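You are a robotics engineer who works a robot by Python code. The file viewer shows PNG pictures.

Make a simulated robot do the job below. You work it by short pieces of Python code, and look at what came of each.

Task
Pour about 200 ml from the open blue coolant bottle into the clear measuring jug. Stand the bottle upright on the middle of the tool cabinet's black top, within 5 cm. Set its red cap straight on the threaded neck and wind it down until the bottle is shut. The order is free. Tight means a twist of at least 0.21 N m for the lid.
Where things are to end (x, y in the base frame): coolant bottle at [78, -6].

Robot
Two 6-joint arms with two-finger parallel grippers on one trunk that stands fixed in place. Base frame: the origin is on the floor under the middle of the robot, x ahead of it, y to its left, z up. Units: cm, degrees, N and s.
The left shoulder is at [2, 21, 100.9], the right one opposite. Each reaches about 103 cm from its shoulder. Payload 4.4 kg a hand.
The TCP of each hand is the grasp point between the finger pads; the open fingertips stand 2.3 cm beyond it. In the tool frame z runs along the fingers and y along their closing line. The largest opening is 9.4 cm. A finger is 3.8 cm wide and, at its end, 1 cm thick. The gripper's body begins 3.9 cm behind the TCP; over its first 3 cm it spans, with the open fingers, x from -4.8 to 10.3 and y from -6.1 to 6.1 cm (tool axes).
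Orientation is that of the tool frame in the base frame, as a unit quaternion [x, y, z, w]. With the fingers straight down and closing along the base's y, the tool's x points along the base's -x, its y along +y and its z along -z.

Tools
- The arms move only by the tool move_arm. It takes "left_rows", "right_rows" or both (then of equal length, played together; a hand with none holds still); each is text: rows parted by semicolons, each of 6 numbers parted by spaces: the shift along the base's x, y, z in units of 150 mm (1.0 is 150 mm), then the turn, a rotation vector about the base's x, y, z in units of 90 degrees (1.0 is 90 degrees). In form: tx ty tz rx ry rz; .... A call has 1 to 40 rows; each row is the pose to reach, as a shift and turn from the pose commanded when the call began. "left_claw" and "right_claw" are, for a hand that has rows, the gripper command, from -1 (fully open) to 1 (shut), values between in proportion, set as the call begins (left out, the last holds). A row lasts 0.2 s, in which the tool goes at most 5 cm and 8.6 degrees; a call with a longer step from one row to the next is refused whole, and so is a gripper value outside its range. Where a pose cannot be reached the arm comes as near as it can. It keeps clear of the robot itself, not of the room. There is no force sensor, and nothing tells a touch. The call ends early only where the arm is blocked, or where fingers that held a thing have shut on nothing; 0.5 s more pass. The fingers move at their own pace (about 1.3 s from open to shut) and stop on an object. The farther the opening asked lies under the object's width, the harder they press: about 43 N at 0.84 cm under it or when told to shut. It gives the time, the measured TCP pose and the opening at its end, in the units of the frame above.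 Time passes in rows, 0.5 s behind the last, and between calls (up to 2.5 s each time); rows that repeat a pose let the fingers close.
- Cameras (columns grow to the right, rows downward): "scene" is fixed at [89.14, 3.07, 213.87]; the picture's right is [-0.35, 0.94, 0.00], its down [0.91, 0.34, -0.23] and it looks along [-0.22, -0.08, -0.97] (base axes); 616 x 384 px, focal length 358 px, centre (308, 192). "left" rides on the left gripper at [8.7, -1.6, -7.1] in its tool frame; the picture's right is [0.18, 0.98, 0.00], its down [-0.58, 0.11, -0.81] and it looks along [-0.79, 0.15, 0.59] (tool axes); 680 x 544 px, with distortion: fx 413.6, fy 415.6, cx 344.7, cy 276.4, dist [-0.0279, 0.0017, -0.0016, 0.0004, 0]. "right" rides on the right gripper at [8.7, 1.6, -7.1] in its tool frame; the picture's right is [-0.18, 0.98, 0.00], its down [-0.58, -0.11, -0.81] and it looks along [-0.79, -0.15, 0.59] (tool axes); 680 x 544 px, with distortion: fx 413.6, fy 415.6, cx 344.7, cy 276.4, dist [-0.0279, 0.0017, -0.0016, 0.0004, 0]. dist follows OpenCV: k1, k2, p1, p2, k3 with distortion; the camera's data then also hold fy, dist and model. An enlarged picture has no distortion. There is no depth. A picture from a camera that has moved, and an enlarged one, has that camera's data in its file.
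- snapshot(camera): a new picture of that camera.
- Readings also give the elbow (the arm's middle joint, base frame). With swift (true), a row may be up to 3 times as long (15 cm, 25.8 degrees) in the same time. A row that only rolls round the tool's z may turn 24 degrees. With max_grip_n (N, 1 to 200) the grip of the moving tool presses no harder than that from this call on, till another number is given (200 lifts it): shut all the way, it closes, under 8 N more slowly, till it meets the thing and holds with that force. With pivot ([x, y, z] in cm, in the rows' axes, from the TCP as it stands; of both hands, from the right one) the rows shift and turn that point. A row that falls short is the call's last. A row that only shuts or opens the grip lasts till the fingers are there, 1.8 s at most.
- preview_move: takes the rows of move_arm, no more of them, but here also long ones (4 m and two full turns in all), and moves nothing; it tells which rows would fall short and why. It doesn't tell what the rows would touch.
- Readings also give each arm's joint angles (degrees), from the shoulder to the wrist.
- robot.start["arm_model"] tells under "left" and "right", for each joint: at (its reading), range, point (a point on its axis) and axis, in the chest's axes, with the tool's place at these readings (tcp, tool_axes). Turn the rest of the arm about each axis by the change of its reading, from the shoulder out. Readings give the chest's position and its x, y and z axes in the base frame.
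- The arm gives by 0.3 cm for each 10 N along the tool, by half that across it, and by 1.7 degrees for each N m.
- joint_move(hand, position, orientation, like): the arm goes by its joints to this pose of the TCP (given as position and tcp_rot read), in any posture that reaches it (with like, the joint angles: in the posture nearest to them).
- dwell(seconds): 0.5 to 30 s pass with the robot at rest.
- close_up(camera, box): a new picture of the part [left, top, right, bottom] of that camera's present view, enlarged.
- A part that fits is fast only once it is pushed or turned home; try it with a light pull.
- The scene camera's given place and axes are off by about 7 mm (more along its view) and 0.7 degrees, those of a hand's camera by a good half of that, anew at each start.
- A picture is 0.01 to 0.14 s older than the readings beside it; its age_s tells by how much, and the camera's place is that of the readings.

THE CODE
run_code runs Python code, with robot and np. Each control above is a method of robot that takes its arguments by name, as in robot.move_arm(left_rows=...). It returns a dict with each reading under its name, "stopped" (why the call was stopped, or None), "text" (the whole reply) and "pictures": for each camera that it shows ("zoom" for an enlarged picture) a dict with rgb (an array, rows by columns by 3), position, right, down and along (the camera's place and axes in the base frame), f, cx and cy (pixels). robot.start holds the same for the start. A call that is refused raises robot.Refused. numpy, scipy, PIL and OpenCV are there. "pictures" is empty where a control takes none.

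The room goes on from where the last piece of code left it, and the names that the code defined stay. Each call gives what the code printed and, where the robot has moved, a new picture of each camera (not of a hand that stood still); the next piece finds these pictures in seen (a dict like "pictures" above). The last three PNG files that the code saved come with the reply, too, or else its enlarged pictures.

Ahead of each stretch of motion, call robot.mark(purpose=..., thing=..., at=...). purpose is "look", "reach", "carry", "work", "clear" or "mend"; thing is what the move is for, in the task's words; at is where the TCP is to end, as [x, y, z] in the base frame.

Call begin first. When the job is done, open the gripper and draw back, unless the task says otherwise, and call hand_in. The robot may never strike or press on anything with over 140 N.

Request:
begin()

```text
The code runs in /workdir/runs/start0.
t: 0.0
left_position: [43.07, 12.52, 144.15]
left_tcp_rot: [0.03, 1.0, 0.001, -0.001]
left_gripper_width: 9.39
left_joint angles: [-42.8, 11.5, 0.0, 73.2, -15.4, 108.5, 36.3]
left_elbow: [11.94, 27.85, 146.09]
right_position: [45.21, -27.65, 144.28]
right_tcp_rot: [0.029, 1.0, 0.0, 0.0]
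right_gripper_width: 9.4
right_joint angles: [-27.1, 7.5, 0.0, 70.8, -19.0, 110.1, 25.1]
right_elbow: [10.99, -32.15, 145.69]
chest position: [0.02, 0.07, 100.95]
chest axes: [[1.0, 0.0, 0.0], [0.0, 1.0, 0.0], [0.0, 0.0, 1.0]]
at 0 s; pictures: scene, right, left
```

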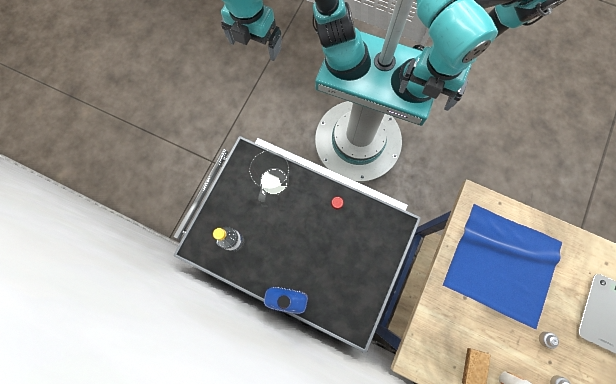

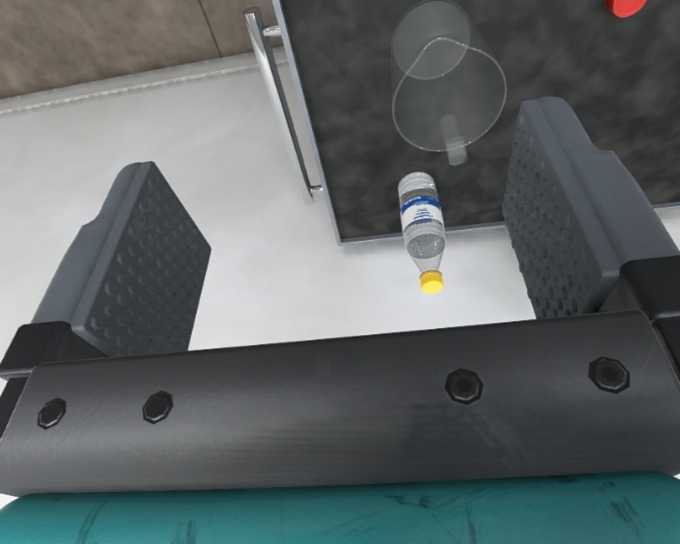

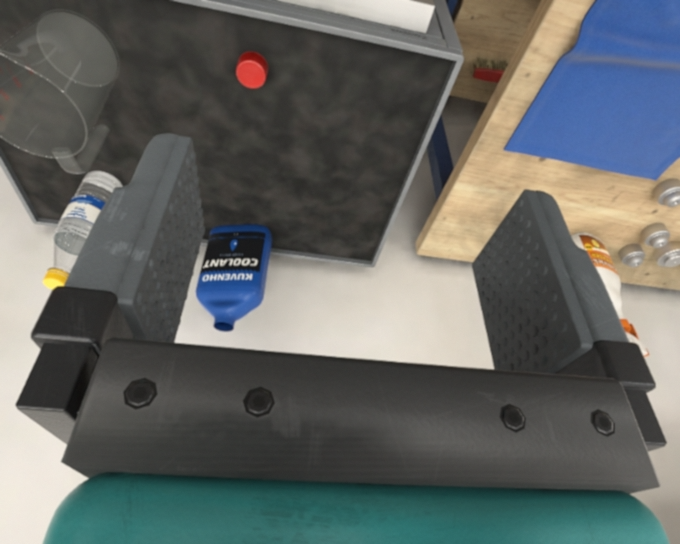

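```python
print(robot.start.keys())
print(robot.start['arm_model'])
for k,v in robot.start['pictures'].items():
    print(k,{a:b for a,b in v.items() if a!='rgb'})
z1=robot.close_up(camera='scene',box=[160,120,440,370])
z2=robot.close_up(camera='left',box=[160,200,320,350])
z3=robot.close_up(camera='right',box=[360,0,560,180])
print({a:b for a,b in z1['pictures']['zoom'].items() if a!='rgb'}, z1['pictures']['zoom']['rgb'].shape)
print(z1['text'])
```

```text
dict_keys(['stopped', 'text', 't', 'left_position', 'left_tcp_rot', 'left_gripper_width', 'left_joint angles', 'left_elbow', 'right_position', 'right_tcp_rot', 'right_gripper_width', 'right_joint angles', 'right_elbow', 'chest position', 'chest axes', 'pictures', 'arm_model'])
{'left': {'at': [-42.81, 11.54, 0.0, 73.24, -15.38, 108.53, 36.25], 'range': [[-129.0, 129.0], [-84.0, 118.0], [0.0, 0.0], [2.0, 147.0], [-164.0, 164.0], [-115.0, 115.0], [-172.0, 172.0]], 'point': [[2.0, 14.84, -16.77], [2.0, 20.96, 0.0], [4.06, 23.88, 13.56], [11.81, 27.85, 45.38], [20.19, 22.33, 52.9], [43.1, 12.54, 60.9], [43.1, 12.54, 53.9]], 'axis': [[0.0, 0.3429, 0.9394], [0.6796, 0.6891, -0.2515], [0.0, 0.0, 0.0], [0.6796, 0.6891, -0.2515], [-0.7305, 0.6045, -0.3176], [0.6376, 0.7704, -0.0001], [0.0002, 0.0, 1.0]], 'slides': [False, False, False, False, False, False, False], 'tcp': [43.09, 12.54, 43.2], 'tool_axes': [[-0.9983, 0.0586, 0.0002], [0.0586, 0.9983, 0.0], [-0.0002, 0.0, -1.0]]}, 'right': {'at': [-27.05, 7.48, 0.0, 70.8, -18.97, 110.1, 25.15], 'range': [[-129.0, 129.0], [-84.0, 118.0], [0.0, 0.0], [2.0, 147.0], [-164.0, 164.0], [-115.0, 115.0], [-172.0, 172.0]], 'point': [[2.0, -14.84, -16.77], [2.0, -20.96, 0.0], [3.63, -24.95, 13.35], [11.04, -32.34, 44.63], [20.64, -29.94, 52.35], [45.22, -27.72, 61.0], [45.22, -27.72, 54.0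]], 'axis': [[0.0, 0.3429, -0.9394], [-0.4548, 0.8366, 0.3054], [0.0, 0.0, 0.0], [-0.4548, 0.8366, 0.3054], [0.872, 0.3486, 0.3436], [-0.3713, 0.9285, 0.0001], [-0.0001, 0.0, -1.0]], 'slides': [False, False, False, False, False, False, False], 'tcp': [45.22, -27.71, 43.3], 'tool_axes': [[-0.9983, 0.0585, 0.0001], [0.0585, 0.9983, 0.0], [-0.0001, 0.0, -1.0]]}}
scene {'position': array([ 89.14,   3.07, 213.87]), 'right': array([-0.3468,  0.9379,  0.    ]), 'down': array([ 0.9128,  0.3375, -0.2299]), 'along': array([-0.2157, -0.0797, -0.9732]), 'f': 358.3, 'cx': 308.0, 'cy': 192.0, 'age_s': 0.121}
right {'position': array([ 36.67, -25.66, 151.19]), 'right': array([2.420e-01, 9.703e-01, 4.000e-04]), 'down': array([ 0.574 , -0.1435,  0.8063]), 'along': array([ 0.7823, -0.1948, -0.5916]), 'f': 413.6, 'cx': 344.7, 'cy': 276.4, 'fy': 415.6, 'dist': array([-0.0279,  0.0017, -0.0016,  0.0004,  0.    ]), 'model': 'radial', 'age_s': 0.107}
left {'position': array([ 34.31,  11.53, 151.18]), 'right': array([-1.26e-01,  9.92e-01, -6.00e-04]), 'down': array([0.5875, 0.075 , 0.8057]), 'along': array([ 0.7993,  0.1012, -0.5923]), 'f': 413.6, 'cx': 344.7, 'cy': 276.4, 'fy': 415.6, 'dist': array([-0.0279,  0.0017, -0.0016,  0.0004,  0.    ]), 'model': 'radial', 'age_s': 0.102}
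{'position': array([ 89.14,   3.07, 213.87]), 'right': array([-0.3468,  0.9379,  0.    ]), 'down': array([ 0.9128,  0.3375, -0.2299]), 'along': array([-0.2157, -0.0797, -0.9732]), 'f': 550.4, 'cx': 320.3, 'cy': 110.6, 'age_s': 0.121} (384, 616, 3)
1.54 times; it has an f, cx and cy of its own
at 0 s; pictures: 002_zoom.png, 003_zoom.png, 004_zoom.png
```

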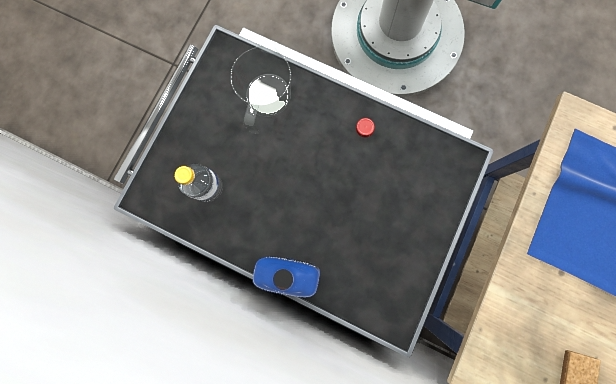

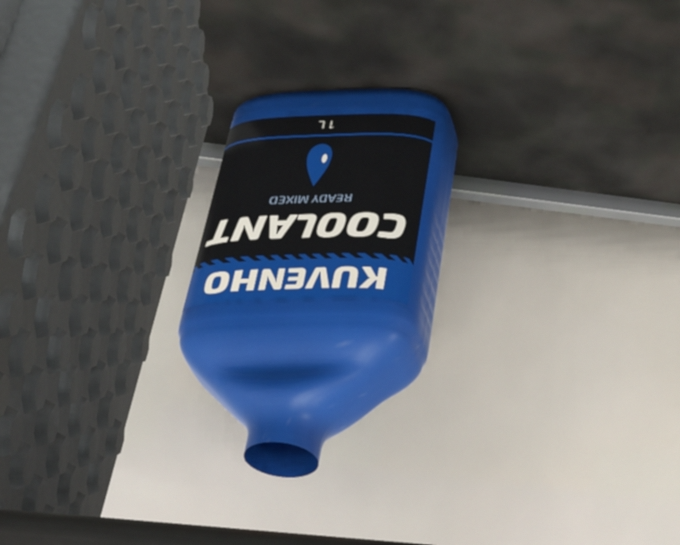

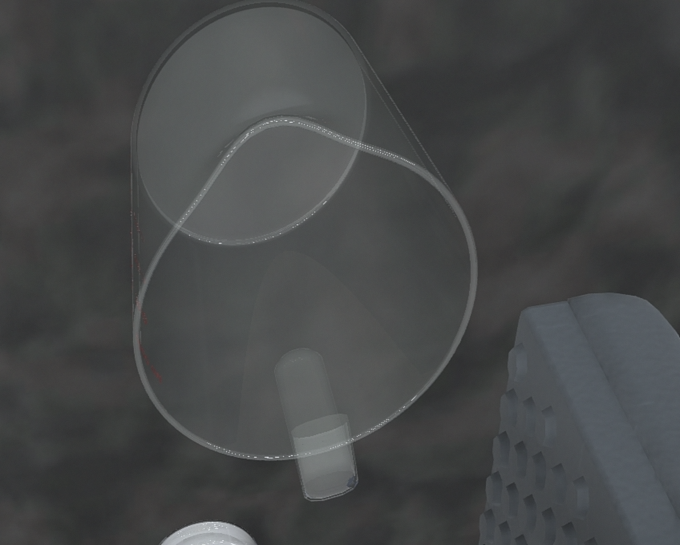

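```python
from PIL import Image
import cv2
def cu(cam,box,name=None):
    z=robot.close_up(camera=cam,box=box)['pictures']['zoom']
    if name: Image.fromarray(z['rgb']).save(name)
    return z
sb=cu('scene',[235,268,337,332],'sb.png')
sj=cu('scene',[218,144,320,208],'sj.png')
sc=cu('scene',[286,170,388,234],'sc.png')
for z in (sb,sj,sc): print(z['f'],z['cx'],z['cy'],z['rgb'].shape)
lb=z2['pictures']['zoom']; rj=z3['pictures']['zoom']; sall=z1['pictures']['zoom']
```

```text
2149.9 440.0 -456.0 (384, 616, 3)
2149.9 542.0 288.0 (384, 616, 3)
2149.9 134.0 132.0 (384, 616, 3)
at 0 s; pictures: sb.png, sj.png, sc.png
```

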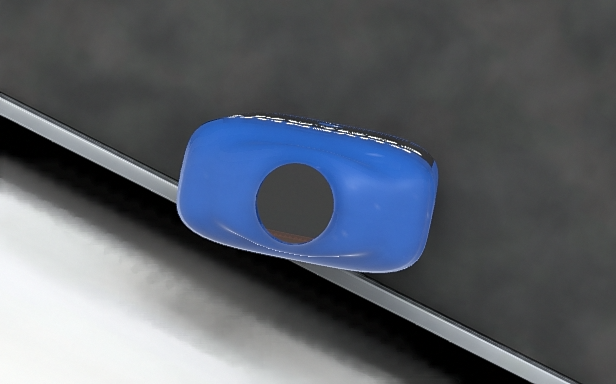

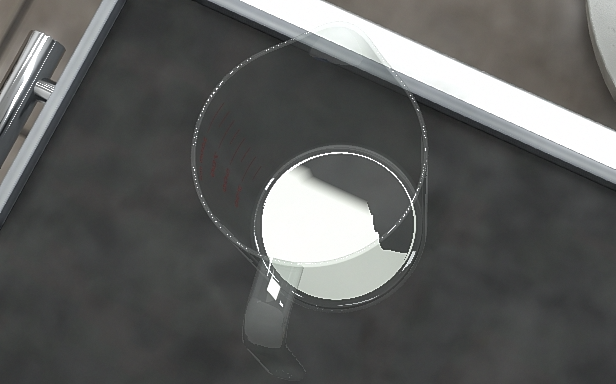

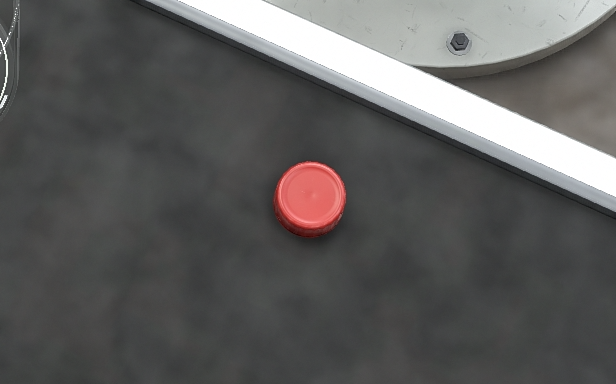

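```python
lj=cu('left',[0,0,200,180],'lj.png')
lc=cu('left',[195,25,309,116],'lc.png')
rc=cu('right',[566,0,680,91],'rc.png')
for z in (lj,lc,rc): print(z['f'],z['cx'],z['cy'],z['rgb'].shape)
```

```text
1209.5 1046.5 826.6 (545, 680, 3)
2428.9 890.4 1485.1 (545, 680, 3)
2330.0 -1260.7 1591.6 (545, 680, 3)
at 0 s; pictures: lj.png, lc.png, rc.png
```

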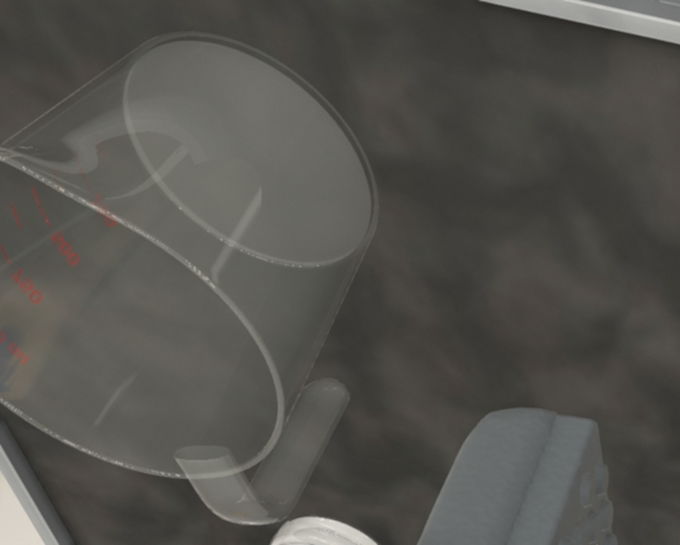

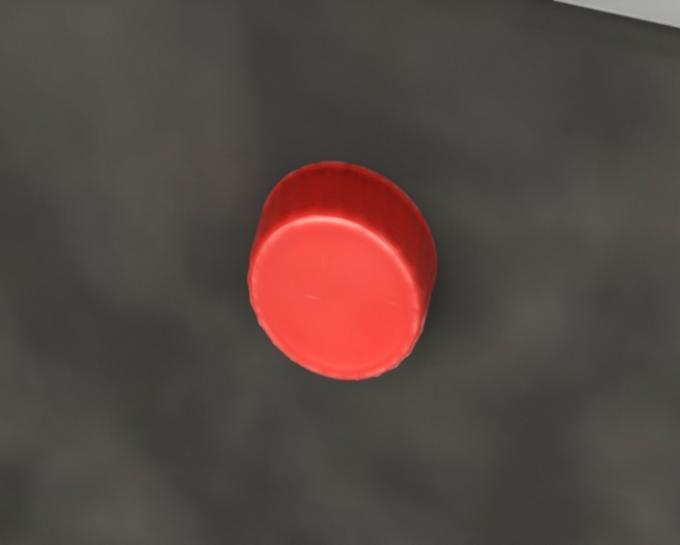

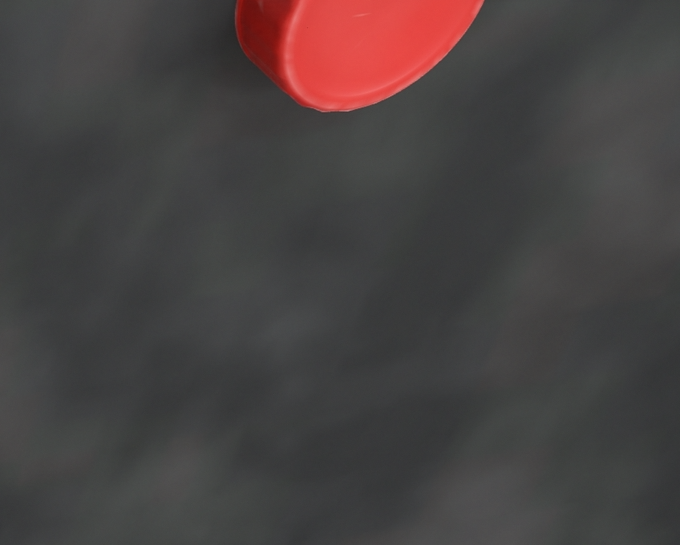

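```python
from scipy.spatial.transform import Rotation as Rot
from scipy.optimize import least_squares
np.set_printoptions(precision=2,suppress=True,linewidth=150)
def ray(c,u,v):
    if c.get('dist') is not None:
        K=np.array([[c['f'],0,c['cx']],[0,c.get('fy',c['f']),c['cy']],[0,0,1]])
        x,y=cv2.undistortPoints(np.array([[[u,v]]],float),K,np.array(c['dist']))[0,0]
    else:
        x,y=(u-c['cx'])/c['f'],(v-c['cy'])/c.get('fy',c['f'])
    d=x*np.array(c['right'])+y*np.array(c['down'])+np.array(c['along'])
    return np.array(c['position']),d/np.linalg.norm(d)
def proj(c,P):
    P=np.atleast_2d(P)-np.array(c['position'])
    X=np.c_[P@c['right'],P@c['down'],P@c['along']]
    K=np.array([[c['f'],0,c['cx']],[0,c.get('fy',c['f']),c['cy']],[0,0,1]])
    d=np.array(c['dist']) if c.get('dist') is not None else np.zeros(5)
    return cv2.projectPoints(X,np.zeros(3),np.zeros(3),K,d)[0][:,0]
def tri(*obs):
    A=np.zeros((3,3));b=np.zeros(3);rs=[ray(*o) for o in obs]
    for o,d in rs:
        M=np.eye(3)-np.outer(d,d);A+=M;b+=M@o
    p=np.linalg.solve(A,b)
    return p,[round(float(np.linalg.norm(np.cross(p-o,d))),2) for o,d in rs]
def onz(c,u,v,z):
    o,d=ray(c,u,v);return o+d*(z-o[2])/d[2]
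S0,L0,R0=[robot.start['pictures'][k] for k in ('scene','left','right')]
print('cap top',tri((sc,311,195),(lc,335,298)))
print('mouth',tri((sb,294.5,203.5),(lb,281,459)))
print('yellow',tri((sall,184,174),(R0,432,286),(L0,53,283)))
print('yellow RL',tri((R0,432,286),(L0,53,283)))
print('corner far right',tri((sall,114,208),(R0,338,244),(L0,35,221)))
print('corner far right RL',tri((R0,338,244),(L0,35,221)))
print('corner far left',tri((sall,411,355),(L0,375,266)))
print('corner near left',tri((sall,493,150),(L0,463,56)))
print('jug base',tri((sj,338,226),(rj,252,124),(lj,248,153)))
print('jug base RL',tri((rj,252,124),(lj,248,153)))
```

```text
cap top (array([63.38,  3.39, 98.4 ]), [0.56, 0.56])
mouth (array([ 97.25,  -0.83, 116.91]), [0.22, 0.22])
yellow (array([ 86.98, -24.29, 117.05]), [0.91, 0.97, 0.26])
yellow RL (array([ 88.67, -25.23, 116.12]), [0.09, 0.09])
corner far right (array([ 98.24, -41.12,  96.02]), [0.98, 1.29, 0.49])
corner far right RL (array([101.63, -43.29,  93.33]), [0.07, 0.07])
corner far left (array([103.61,  27.25,  96.49]), [0.35, 0.35])
corner near left (array([58.45, 30.83, 96.2 ]), [0.62, 0.62])
jug base (array([ 63.59, -19.93,  95.37]), [1.11, 0.84, 0.54])
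jug base RL (array([ 63.98, -20.65,  94.83]), [0.35, 0.35])
at 0 s; pictures: none, as the robot has not moved
```

```python
def around(cam,u,v):
    w,h=(102,64) if cam=='scene' else (114,91)
    W,H=(616,384) if cam=='scene' else (680,544)
    l=int(np.clip(round(u-w/2),0,W-w));t=int(np.clip(round(v-h/2),0,H-h))
    return cu(cam,[l,t,l+w,t+h])
def mosaic(ims,name,cols=2):
    ims=[i['rgb'] if isinstance(i,dict) else i for i in ims]
    h=max(i.shape[0] for i in ims);w=max(i.shape[1] for i in ims)
    rows=(len(ims)+cols-1)//cols
    M=np.zeros((rows*h,cols*w,3),np.uint8)
    for k,i in enumerate(ims):
        M[(k//cols)*h:(k//cols)*h+i.shape[0],(k%cols)*w:(k%cols)*w+i.shape[1]]=i
    Image.fromarray(M).save(name)
sA=[around('scene',*p) for p in [(195,245),(367,345),(419,215),(240,140),(250,35),(435,85)]]
mosaic(sA,'sA.png')
lA=[around('left',*p) for p in [(57,252),(375,260),(450,40),(430,245)]]
mosaic(lA,'lA.png')
rA=[around('right',*p) for p in [(335,215),(425,262)]]
mosaic(rA,'rA.png')
```

```text
at 0 s; pictures: sA.png, lA.png, rA.png
```

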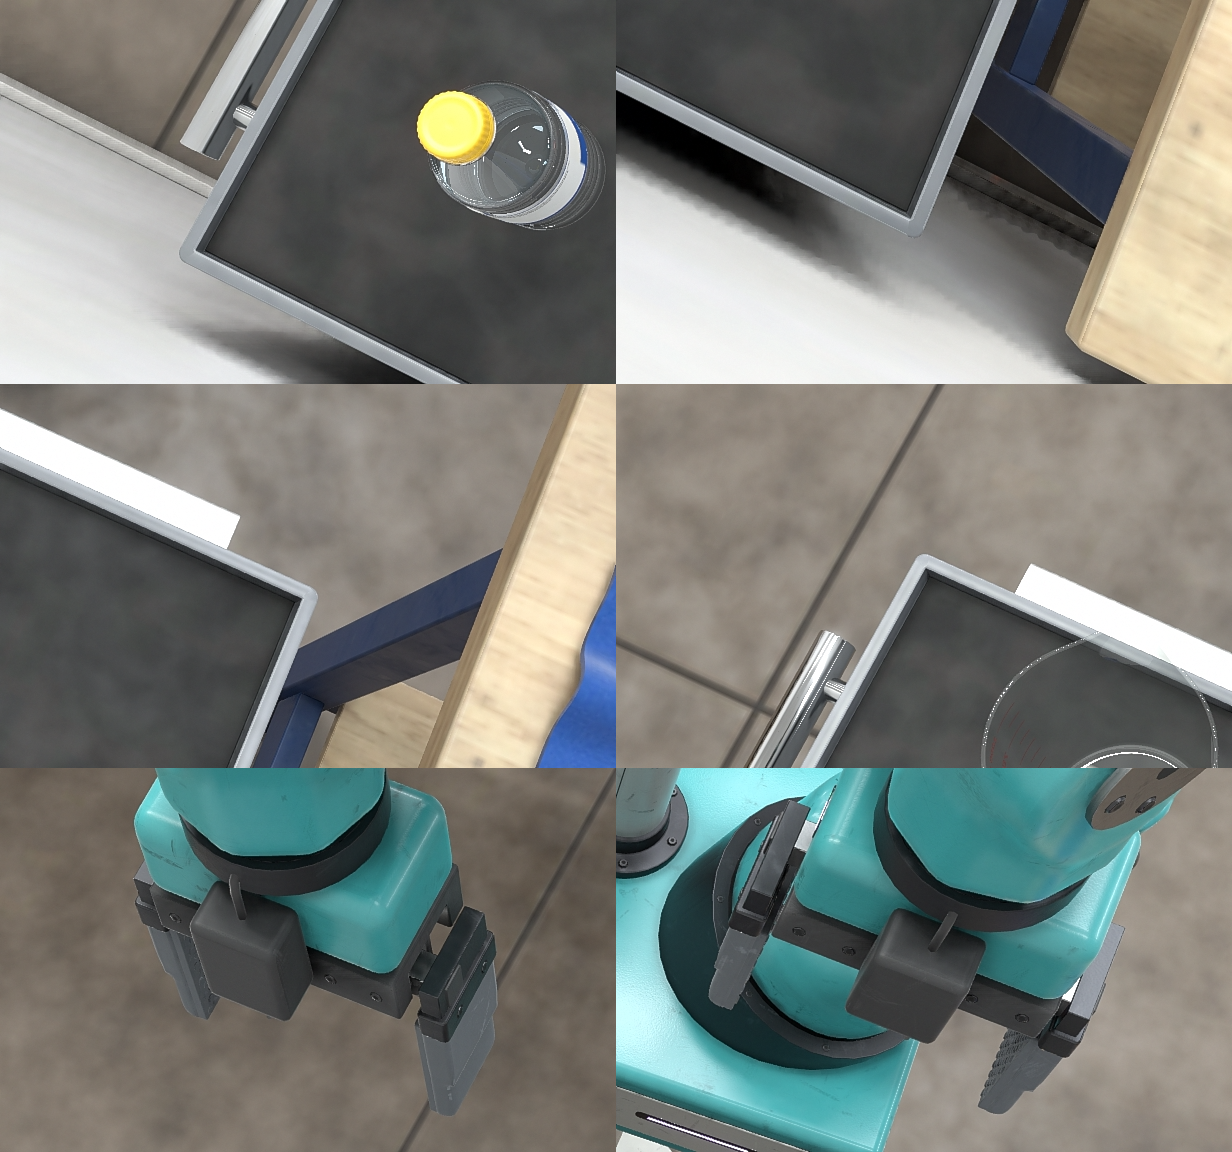

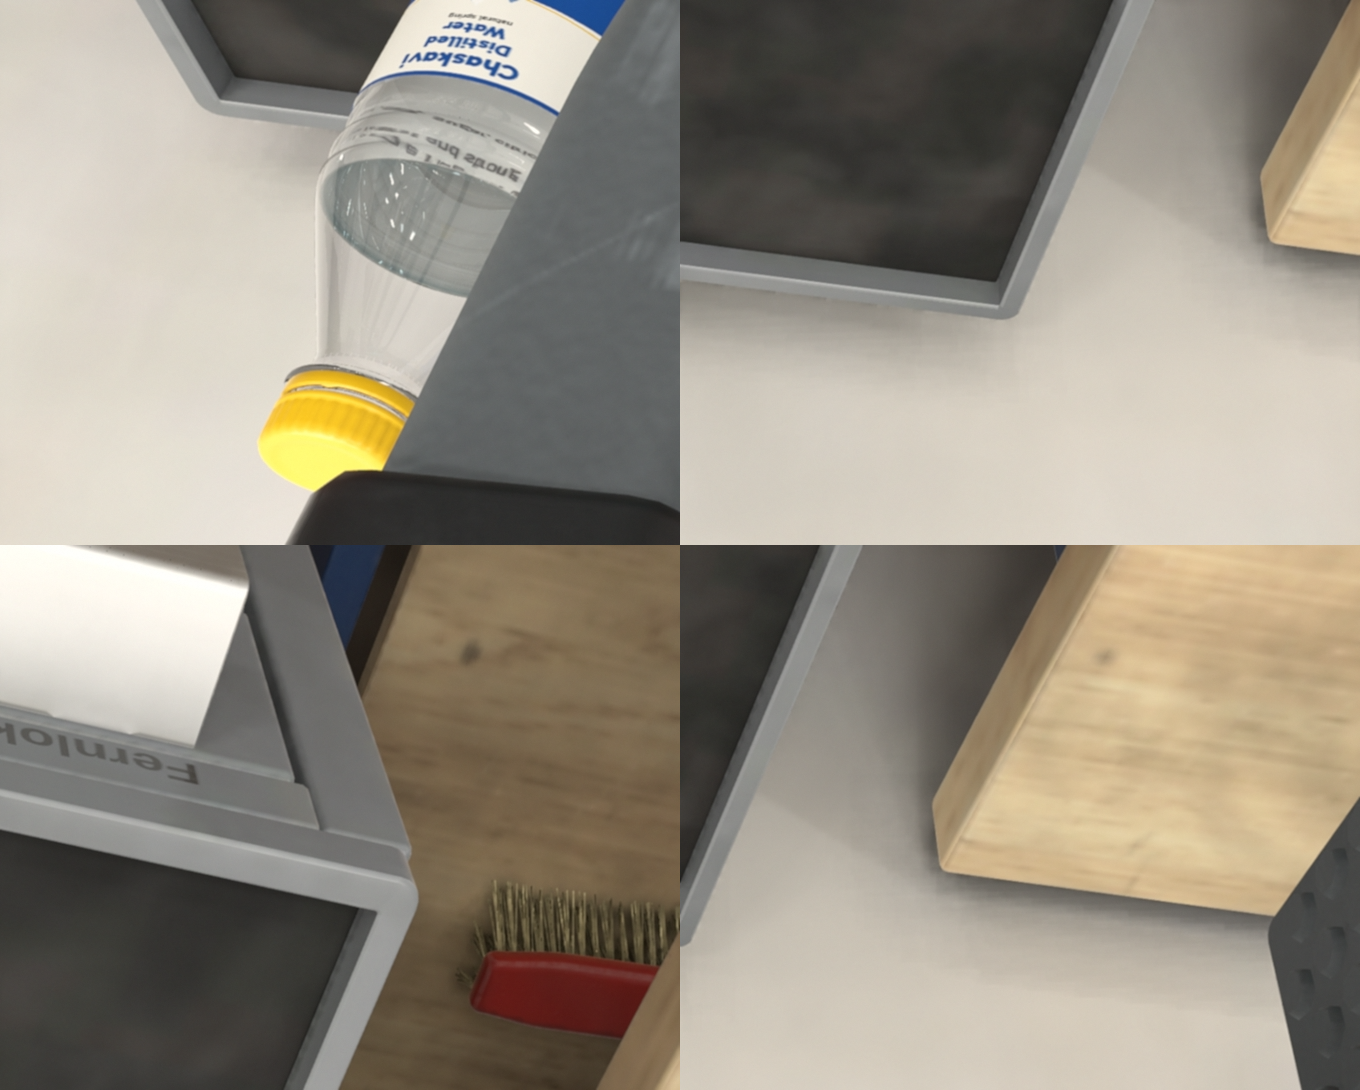

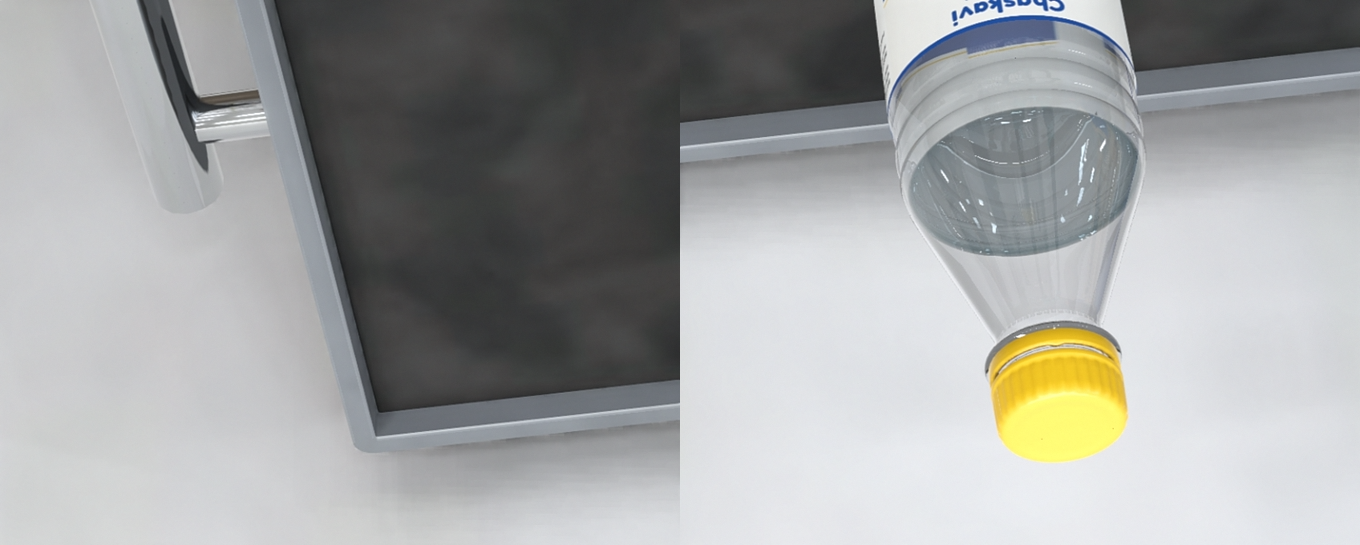

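```python
def corr(c,p):
    c=dict(c);B=np.c_[c['right'],c['down'],c['along']]
    U,_,Vt=np.linalg.svd(B);B=U@Vt
    c['position']=np.array(c['position'])+B@p[:3]
    B=B@Rot.from_rotvec(np.radians(p[3:])).as_matrix()
    c['right'],c['down'],c['along']=B.T
    return c
OBS=[('FRt','s',sA[0],197,250,2),('FRt','l',lA[0],219,99,2),('FRt','r',rA[0],376,435,2),
('FRb','s',sA[0],207,250,3),('FRb','l',lA[0],234,77,2),('FRb','r',rA[0],379,412,2),
('FLt','s',sA[1],295,220,2),('FLt','l',lA[1],321,304,2),('FLb','s',sA[1],291,213,3),('FLb','l',lA[1],317,282,2),
('NLt','s',sA[2],302,215,2),('NLt','l',lA[2],377,366,2),('NRt','s',sA[3],310,184,2),
('yel','s',sA[0],450,124,2),('yel','l',lA[0],322,456,5),('yel','r',rA[1],382,427,2),
('mouth','s',sb,294.5,203.5,1.5),('mouth','l',lb,281.5,459,1.5),
('cap','s',sc,311,195,2),('cap','l',lc,335,297,3),
('jugb','s',sj,338,226,3),('jugb','r',rj,252,124,3),('jugb','l',lj,248,153,3),
('bench','s',sA[1],467,346,4),('bench','l',lA[1],593,241,4),
('hand','s',sA[2],240,133,3),('hand','l',lA[2],248,42,4)]
def tool2base(st,h,p):
    return np.array(st[h+'_position'])+Rot.from_quat(st[h+'_tcp_rot']).apply(p)
st=robot.start
KNOWN=[(tool2base(st,'right',[0,5.2,2.3]),'s',sA[4],443,338,8),(tool2base(st,'right',[0,-5.2,2.3]),'s',sA[4],203,242,8),
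(tool2base(st,'left',[0,-5.2,2.3]),'s',sA[5],109,230,8),(tool2base(st,'left',[0,5.2,2.3]),'s',sA[5],379,335,8)]
def ba(OBS,KNOWN,extra=None):
    names=sorted({o[0] for o in OBS})
    P0=[]
    for n in names:
        ob=[(o[2],o[3],o[4]) for o in OBS if o[0]==n]
        P0.append(tri(*ob)[0] if len(ob)>1 else onz(*ob[0],96.5))
    def un(x): return dict(zip('slr',x[:18].reshape(3,6))),dict(zip(names,x[18:].reshape(-1,3)))
    def f(x):
        C,P=un(x);r=[]
        for n,k,c,u,v,s in OBS: r+=list((proj(corr(c,C[k]),P[n])[0]-[u,v])/s)
        for p,k,c,u,v,s in KNOWN: r+=list((proj(corr(c,C[k]),p)[0]-[u,v])/s)
        r+=list(C['s']/[.45,.45,.8,.45,.45,.45])+list(C['l']/[.25,.25,.35,.25,.25,.25])+list(C['r']/[.25,.25,.35,.25,.25,.25])
        r+=[(P[a][2]-P['FRt'][2])/.02 for a in ('FLt','NLt','NRt')]+[(P['FRb'][2]-P['FLb'][2])/.02]
        r+=list((P['FRt']+P['NLt']-P['FLt']-P['NRt'])[:2]/.03)+[np.dot(P['FRt']-P['FLt'],P['NLt']-P['FLt'])/45/.03]
        r+=list((P['FRt']-P['FRb'])[:2]/.05)+list((P['FLt']-P['FLb'])[:2]/.05)
        r+=list((((P['FRt']+P['NLt'])/2)[:2]-[78,-6])/.4)
        if extra: r+=list(extra(C,P))
        return np.array(r)
    s=least_squares(f,np.r_[np.zeros(18),np.ravel(P0)])
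    C,P=un(s.x);sd=np.sqrt(np.diag(np.linalg.inv(s.jac.T@s.jac)));Cs,Ps=un(sd)
    print('cost',s.cost,'max',np.abs(s.fun).max(),np.abs(s.fun).argmax())
    for k in C: print(k,C[k],Cs[k])
    for n in P: print(n,P[n],Ps[n])
    return C,P,s
C,P,s=ba(OBS,KNOWN)
print(s.fun[:2*len(OBS)+8].reshape(-1,2).T)
sbase=cu('scene',[290,95,430,185],'sbase.png')
print(proj(corr(sbase,C['s']),[[0,0,0],[0,0,2],[0,0,10]]),proj(sbase,[[0,0,0]]))
```

```text
cost 18.645468139112822 max 3.077993591463768 70
s [ 0.14 -0.85 -0.46  0.35 -0.69 -0.19] [0.28 0.31 0.38 0.19 0.16 0.16]
l [-0.14 -0.02 -1.08 -0.11 -0.42  0.19] [0.17 0.21 0.17 0.16 0.15 0.12]
r [ 0.17 -0.02  0.09  0.    0.28 -0.03] [0.2  0.21 0.25 0.18 0.18 0.2 ]
FLb [102.2   25.13  96.56] [0.36 0.28 0.48]
FLt [102.2   25.15  97.6 ] [0.36 0.27 0.47]
FRb [ 96.71 -40.71  96.56] [0.34 0.3  0.48]
FRt [ 96.7  -40.73  97.6 ] [0.34 0.3  0.47]
NLt [58.23 28.82 97.6 ] [0.2  0.26 0.47]
NRt [ 52.72 -37.07  97.6 ] [0.2  0.26 0.47]
bench [105.77  36.91  90.58] [0.45 0.38 0.62]
cap [62.53  2.25 98.91] [0.2  0.16 0.46]
hand [53.77 25.06 93.53] [0.22 0.25 0.59]
jugb [ 62.73 -20.51  96.82] [0.21 0.2  0.47]
mouth [ 96.41  -1.86 117.64] [0.28 0.19 0.35]
yel [ 86.16 -24.83 118.02] [0.25 0.2  0.32]
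[[ 0.05 -0.19  0.67 -0.81 -0.16 -0.37 -0.24 -0.57  0.06  0.59 -0.22  0.2   0.25 -0.    0.03 -0.02  0.31 -0.37  0.13 -0.09 -0.14 -0.18  0.4  -0.31
   0.23 -0.01  0.    0.91  0.58  0.03 -0.42]
 [-0.03  0.1   0.19  0.48 -0.22 -0.16 -0.87  0.49  0.37  0.07  0.68 -0.33  0.77 -0.02  0.17 -0.06  0.18 -0.06  0.08 -0.01 -0.49  0.05  0.09 -0.05
   0.05 -0.    0.   -0.56 -0.41 -1.43 -1.72]]
[[292.35 206.7 ]
 [293.98 201.72]
 [300.77 180.94]] [[274.4  190.67]]
at 0 s; pictures: sbase.png
```

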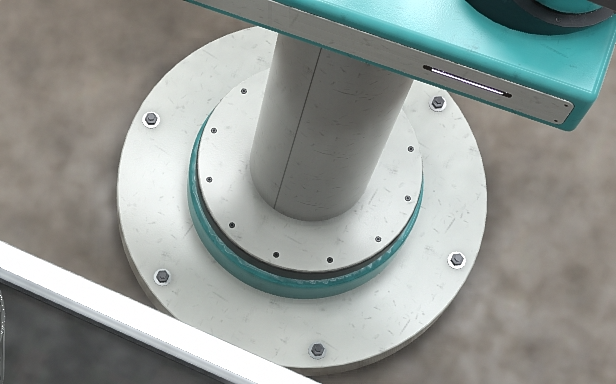

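```python
lF=[cu('left',[20,120,320,360]),cu('left',[400,170,680,394]),cu('left',[90,320,310,496]),cu('left',[450,330,670,506])]
rF=[cu('right',[0,145,280,369]),cu('right',[380,85,680,325]),cu('right',[0,320,220,496]),cu('right',[430,300,650,476])]
mosaic(lF,'lF.png');mosaic(rF,'rF.png')
```

```text
at 0 s; pictures: lF.png, rF.png
```

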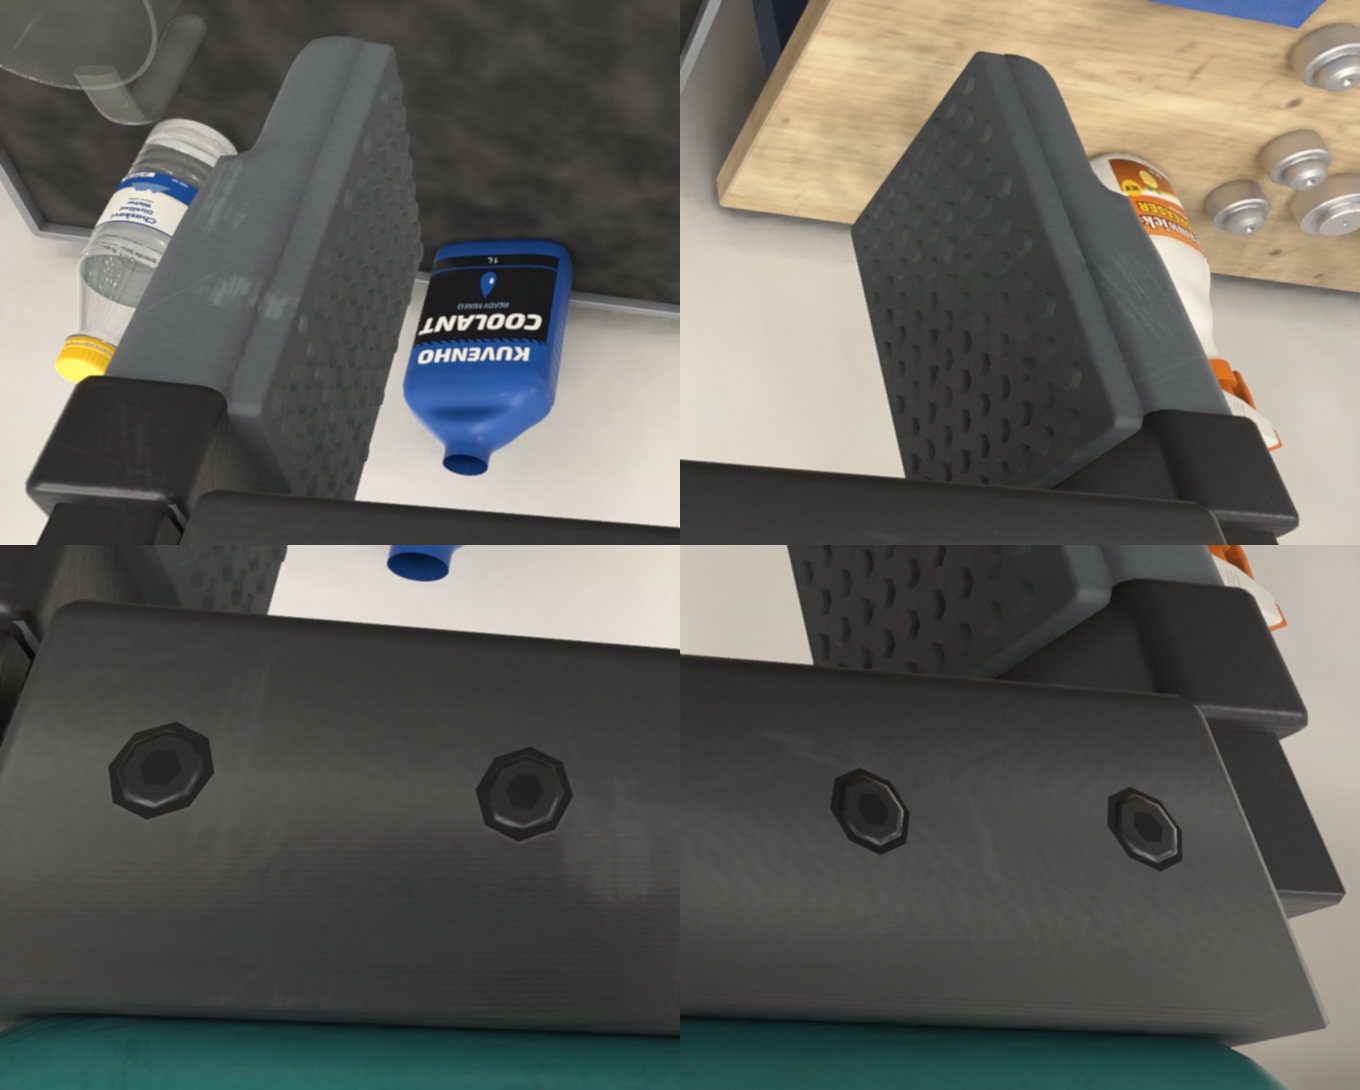

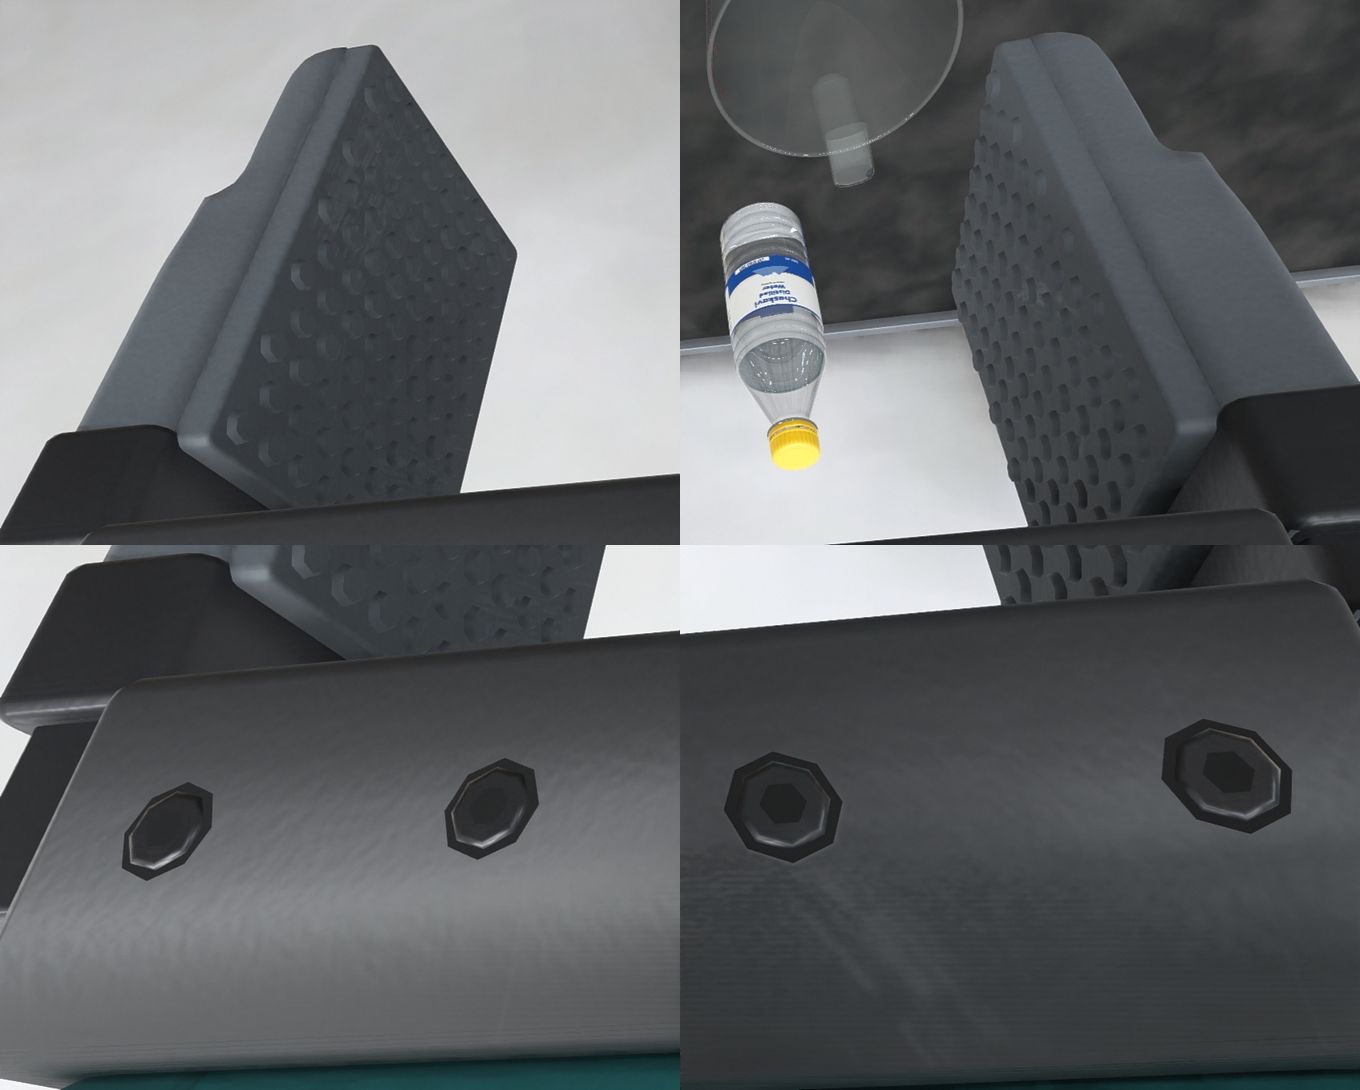

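```python
GF=[('bo',-1,'l',lF[2],161,225,1.5),('bi',-1,'l',lF[2],524.5,249,1.5),('bi',1,'l',lF[3],190,266,1.5),('bo',1,'l',lF[3],465,284,1.5),
('bo',-1,'r',rF[2],167.5,286,1.5),('bi',-1,'r',rF[2],492,263.5,1.5),('bi',1,'r',rF[3],103,262,1.5),('bo',1,'r',rF[3],547,231,1.5),
('tn',-1,'l',lF[0],392,45,2.5),('tn',1,'l',lF[1],296,53,2.5),('tn',-1,'r',rF[0],378,45,2.5),('tn',1,'r',rF[1],317,43,2.5),
('tf',1,'l',lF[1],172,231,2.5),('tf',-1,'r',rF[0],517,252,2.5),('tf',-1,'l',lF[0],421,255,6),('tf',1,'r',rF[1],272,290,6),
('rn',-1,'l',lF[0],262,415,4),('rn',1,'l',lF[1],436,428,4),('rn',-1,'r',rF[0],211,447,4),('rn',1,'r',rF[1],500,432,4),
('st',-1,'l',lF[0],219,157,2),('st',1,'l',lF[1],446,197,2),('st',-1,'r',rF[0],205,198,2),('st',1,'r',rF[1],523,153,2)]
G0={'bo':[2.5,4,-4.5],'bi':[2.5,2,-4.5],'tn':[1.85,4.75,2.25],'tf':[-1.85,4.75,2.25],'rn':[1.85,4.75,-2.25],'st':[1.9,6,0.5]}
BOLTS=[(151,120),(162,277),(317,351),(457,261),(438,103)]
def ba(OBS,KNOWN,extra=None,verbose=True):
    names=sorted({o[0] for o in OBS});gn=list(G0)
    P0=[]
    for n in names:
        ob=[(o[2],o[3],o[4]) for o in OBS if o[0]==n]
        P0.append(tri(*ob)[0] if len(ob)>1 else onz(*ob[0],96.5))
    P0+=[G0[g] for g in gn]+[[0,0,3],[25,0,0]]
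    alln=names+gn+['base','base2']
    def un(x): return dict(zip('slr',x[:18].reshape(3,6))),dict(zip(alln,x[18:].reshape(-1,3)))
    def f(x):
        C,P=un(x);r=[]
        for n,k,c,u,v,s in OBS: r+=list((proj(corr(c,C[k]),P[n])[0]-[u,v])/s)
        for p,k,c,u,v,s in KNOWN: r+=list((proj(corr(c,C[k]),p)[0]-[u,v])/s)
        for n,sg,k,c,u,v,s in GF: r+=list((proj(corr(c,C[k]),tool2base(robot.start,{'l':'left','r':'right'}[k],P[n]*[1,sg,1]))[0]-[u,v])/s)
        for i,b in enumerate(BOLTS):
            a=np.radians(P['base2'][1]+(i-2)*60+22)
            r+=list((proj(corr(sbase,C['s']),P['base']+P['base2'][0]*np.array([np.cos(a),np.sin(a),0]))[0]-b)/1.5)
        r+=[P['base'][1]/.1,P['base'][0]/5,(P['base'][2]-3)/1.5,P['base2'][2]]
        r+=list((P['tn']-G0['tn'])/[.06,.04,.06])+list((P['tf']-P['tn']*[-1,1,1])/.04)+list((P['rn']-P['tn'])[:2]/.04)+[(P['bo']-P['bi'])[0]/.005,(P['bo']-P['bi'])[2]/.005]
        r+=list(C['s']/[.6,.6,1.2,.6,.6,.6])+list(C['l']/[.35,.35,.7,.35,.35,.35])+list(C['r']/[.35,.35,.7,.35,.35,.35])
        r+=[(P[a][2]-P['FRt'][2])/.02 for a in ('FLt','NLt','NRt')]+[(P['FRb'][2]-P['FLb'][2])/.02]
        r+=list((P['FRt']+P['NLt']-P['FLt']-P['NRt'])[:2]/.03)+[np.dot(P['FRt']-P['FLt'],P['NLt']-P['FLt'])/45/.03]
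        r+=list((P['FRt']-P['FRb'])[:2]/.05)+list((P['FLt']-P['FLb'])[:2]/.05)
        r+=list((((P['FRt']+P['NLt'])/2)[:2]-[78,-6])/.4)
        if extra: r+=list(extra(C,P))
        return np.array(r)
    s=least_squares(f,np.r_[np.zeros(18),np.ravel(P0)])
    C,P=un(s.x);sd=np.sqrt(np.diag(np.linalg.inv(s.jac.T@s.jac)));Cs,Ps=un(sd)
    print('cost',s.cost,'max',np.abs(s.fun).max(),np.abs(s.fun).argmax(),len(s.fun))
    for k in C: print(k,C[k],Cs[k])
    if verbose:
        for n in P: print(n,P[n],Ps[n])
    return C,P,s
C,P,s=ba(OBS,KNOWN)
print(s.fun[:2*len(OBS)+8+2*len(GF)].reshape(-1,2).T)
```

```text
cost 30.66453845240384 max 2.0194507123460825 125 165
s [ 0.5  -1.13 -0.03  0.12 -0.92 -0.41] [0.2  0.34 0.28 0.2  0.1  0.1 ]
l [-0.37 -0.23 -0.63 -0.35 -0.27  0.02] [0.02 0.06 0.1  0.16 0.09 0.05]
r [ 0.16  0.43  0.39  0.13  0.6  -0.1 ] [0.02 0.06 0.09 0.16 0.09 0.06]
FLb [102.13  25.08  96.8 ] [0.27 0.17 0.35]
FLt [102.12  25.1   97.83] [0.27 0.17 0.34]
FRb [ 96.97 -40.33  96.8 ] [0.28 0.16 0.35]
FRt [ 96.97 -40.36  97.83] [0.28 0.16 0.34]
NLt [58.39 28.54 97.83] [0.13 0.15 0.34]
NRt [ 53.23 -36.93  97.83] [0.15 0.16 0.34]
bench [105.66  36.81  90.9 ] [0.37 0.27 0.5 ]
cap [62.77  2.22 99.11] [0.16 0.07 0.33]
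hand [54.01 24.78 93.79] [0.17 0.16 0.47]
jugb [ 63.09 -20.36  97.01] [0.17 0.11 0.32]
mouth [ 96.39  -1.73 117.73] [0.23 0.09 0.25]
yel [ 86.33 -24.6  118.27] [0.2  0.09 0.21]
bo [ 2.71  3.96 -5.  ] [0.05 0.04 0.08]
bi [ 2.71  2.17 -5.  ] [0.05 0.02 0.08]
tn [1.89 4.83 2.21] [0.03 0.03 0.06]
tf [-1.88  4.85  2.2 ] [0.03 0.04 0.07]
rn [ 1.89  4.83 -3.01] [0.04 0.04 0.07]
st [ 1.91  6.09 -0.01] [0.06 0.06 0.09]
base [-0.95  0.    3.03] [0.84 0.1  1.48]
base2 [24.7   2.06  0.  ] [0.21 0.26 1.  ]
[[ 0.74 -0.41  0.46 -0.3  -0.34 -0.56 -0.87 -0.51 -0.33  0.7  -0.51  0.68  0.18 -0.28 -0.83  0.24  0.24 -0.29  0.36 -0.24  0.24 -0.27  0.14 -0.56
   0.43 -0.15  0.08  0.97  0.52  0.66  0.43  0.45 -0.29 -0.74 -0.32 -0.22 -0.41 -0.1   0.35  0.88  0.6   0.22 -0.24 -0.17  0.37  0.04  0.26 -0.48
  -0.28 -0.33 -0.27  0.44  1.23  0.84  0.18]
 [ 0.44  0.41  0.18  0.76  0.02 -0.14 -1.09  0.25  0.25 -0.15  0.56 -0.23  0.97  0.37  1.57 -0.82  0.14 -0.05  0.23 -0.04 -0.19  0.03  0.12 -0.09
   0.08 -0.03  0.01 -1.48 -1.5  -1.91 -1.99 -0.08 -0.14  0.44  0.53  0.05 -0.08 -0.19 -0.32  0.28 -1.27  0.11  1.01 -0.84  0.65 -0.19  0.17  0.24
  -0.39 -0.47  0.52 -0.57 -0.27  0.33  0.49]]
at 0 s; pictures: none, as the robot has not moved
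```

```python
cs=lambda c:corr(c,C['s']);cl=lambda c:corr(c,C['l']);cr=lambda c:corr(c,C['r'])
ZT=96.8
def bluemask(c,t=25):
    a=c['rgb'].astype(int);m=((a[...,2]-a[...,0])>t).astype(np.uint8)
    return m
m=bluemask(sb,28);m=cv2.morphologyEx(m,cv2.MORPH_OPEN,np.ones((3,3)))
ct=max(cv2.findContours(m,cv2.RETR_EXTERNAL,cv2.CHAIN_APPROX_NONE)[0],key=len)[:,0]
pts=np.array([onz(cs(sb),u,v,111.5) for u,v in ct[::3]])[:,:2]
def fse(x):
    q=(pts-x[:2])@np.array([[np.cos(x[2]),-np.sin(x[2])],[np.sin(x[2]),np.cos(x[2])]])
    return ((np.abs(q[:,0]/x[3])**x[5]+np.abs(q[:,1]/x[4])**x[5])**(1/x[5])-1)*np.linalg.norm(q,axis=1)
s=least_squares(fse,[96.4,-1.7,1.78,6,3.2,4],loss='soft_l1',f_scale=.05);print(s.x,np.degrees(s.x[2]),np.std(s.fun))
print(cv2.minAreaRect(pts.astype(np.float32)))
print('mouth dia',np.linalg.norm(onz(cs(sb),255,203.5,117.7)-onz(cs(sb),334,203.5,117.7)),np.linalg.norm(onz(cl(lb),243.5,455,117.7)-onz(cl(lb),319.5,463,117.7)))
print('cap dia',np.linalg.norm(onz(cs(sc),274,200,98.5)-onz(cs(sc),347,200,98.5)))
# jug rim
def fitcirc(obs,x0):
    def f(x):
        return np.concatenate([[np.linalg.norm(onz(c,u,v,x[2])[:2]-x[:2])-x[3] for u,v in pp] for c,pp in obs])
    s=least_squares(f,x0);return s.x,np.std(s.fun)
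print('rim',fitcirc([(cs(sj),[(193,155),(204,105),(240,66),(205,211),(243,251),(427,155),(413,205),(380,243),(412,98)]),(cr(rj),[(137,335),(150,270),(160,408),(215,450),(270,458),(390,417),(450,350),(474,270),(455,205)]),(cl(lj),[(100,208),(215,285),(270,370),(280,420),(250,462),(160,473),(60,440)])],[63,-20,110,6]))
print('floor',fitcirc([(cs(sj),[(339,152),(262,225),(338,300),(415,226),(285,172),(392,279)]),(cr(rj),[(138,150),(230,244),(325,203),(367,105),(275,6),(170,58)]),(cl(lj),[(126,100),(183,41),(300,98),(371,205),(310,266),(180,208)])],[63,-20,97,4.3]))
print('spout',tri((cs(sj),345,20),(cr(rj),280,120)))
print('handle top',tri((cr(rj),320,424),(cl(lj),202,453)),tri((cr(rj),330,488),(cl(lj),255,512)))
print('wall base',[onz(cs(S0),u,v,0) for u,v in [(0,154),(170,238)]])
print('bottle base edge',[onz(cl(lb),u,v,ZT) for u,v in [(250,98),(340,90),(425,93)]])
AM=robot.start['arm_model'];CH=np.array([0,0,100.95])
def fk(h,q,full=False):
    m=AM[h];R=Rot.identity();t=np.zeros(3);pp=[]
    for i in range(7):
        p=np.array(m['point'][i]);a=np.array(m['axis'][i]);pp.append(R.apply(p)+t+CH)
        if np.linalg.norm(a)<.5: continue
        r=Rot.from_rotvec(a/np.linalg.norm(a)*np.radians(q[i]-m['at'][i]))
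        t=t+R.apply(p-r.apply(p));R=R*r
    T=R.apply(m['tcp'])+t+CH;O=R*Rot.from_matrix(np.array(m['tool_axes']).T)
    return (T,O,pp) if full else (T,O)
for e in [2,10,20,40,73,120,147]:
    q=list(AM['left']['at']);q[3]=e;pp=fk('left',q,True)[2];print(e,np.linalg.norm(pp[5]-pp[1]))
```

```text
[96.32 -1.73  1.76  5.88  2.91  4.06] 100.72661448964016 0.06202025637480977
((96.30760955810547, -1.74375581741333), (5.929258346557617, 11.79594898223877), 10.592634201049805)
mouth dia 3.4023260200101744 3.4001526581043224
cap dia 3.998730983180823
rim (array([ 63.25, -20.39, 111.13,   5.88]), np.float64(0.09343279425503956))
floor (array([ 63.26, -20.33,  97.4 ,   4.56]), np.float64(0.1919920509207299))
spout (array([ 56.14, -21.04, 111.87]), [0.1, 0.1])
handle top (array([ 68.98, -19.73, 109.78]), [0.02, 0.02]) (array([ 72.67, -19.31, 109.11]), [0.08, 0.08])
wall base [array([  87.54, -210.71,    0.  ]), array([ 97.02, -85.11,   0.  ])]
bottle base edge [array([95.42, -6.84, 96.8 ]), array([94.19, -2.03, 96.8 ]), array([93.86,  2.43, 96.8 ])]
2 84.26356596547848
10 84.67793656939908
20 84.62666423296191
40 82.63403617688066
73 74.03751834461711
120 51.93978080273367
147 35.548761285000666
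at 0 s; pictures: none, as the robot has not moved
```

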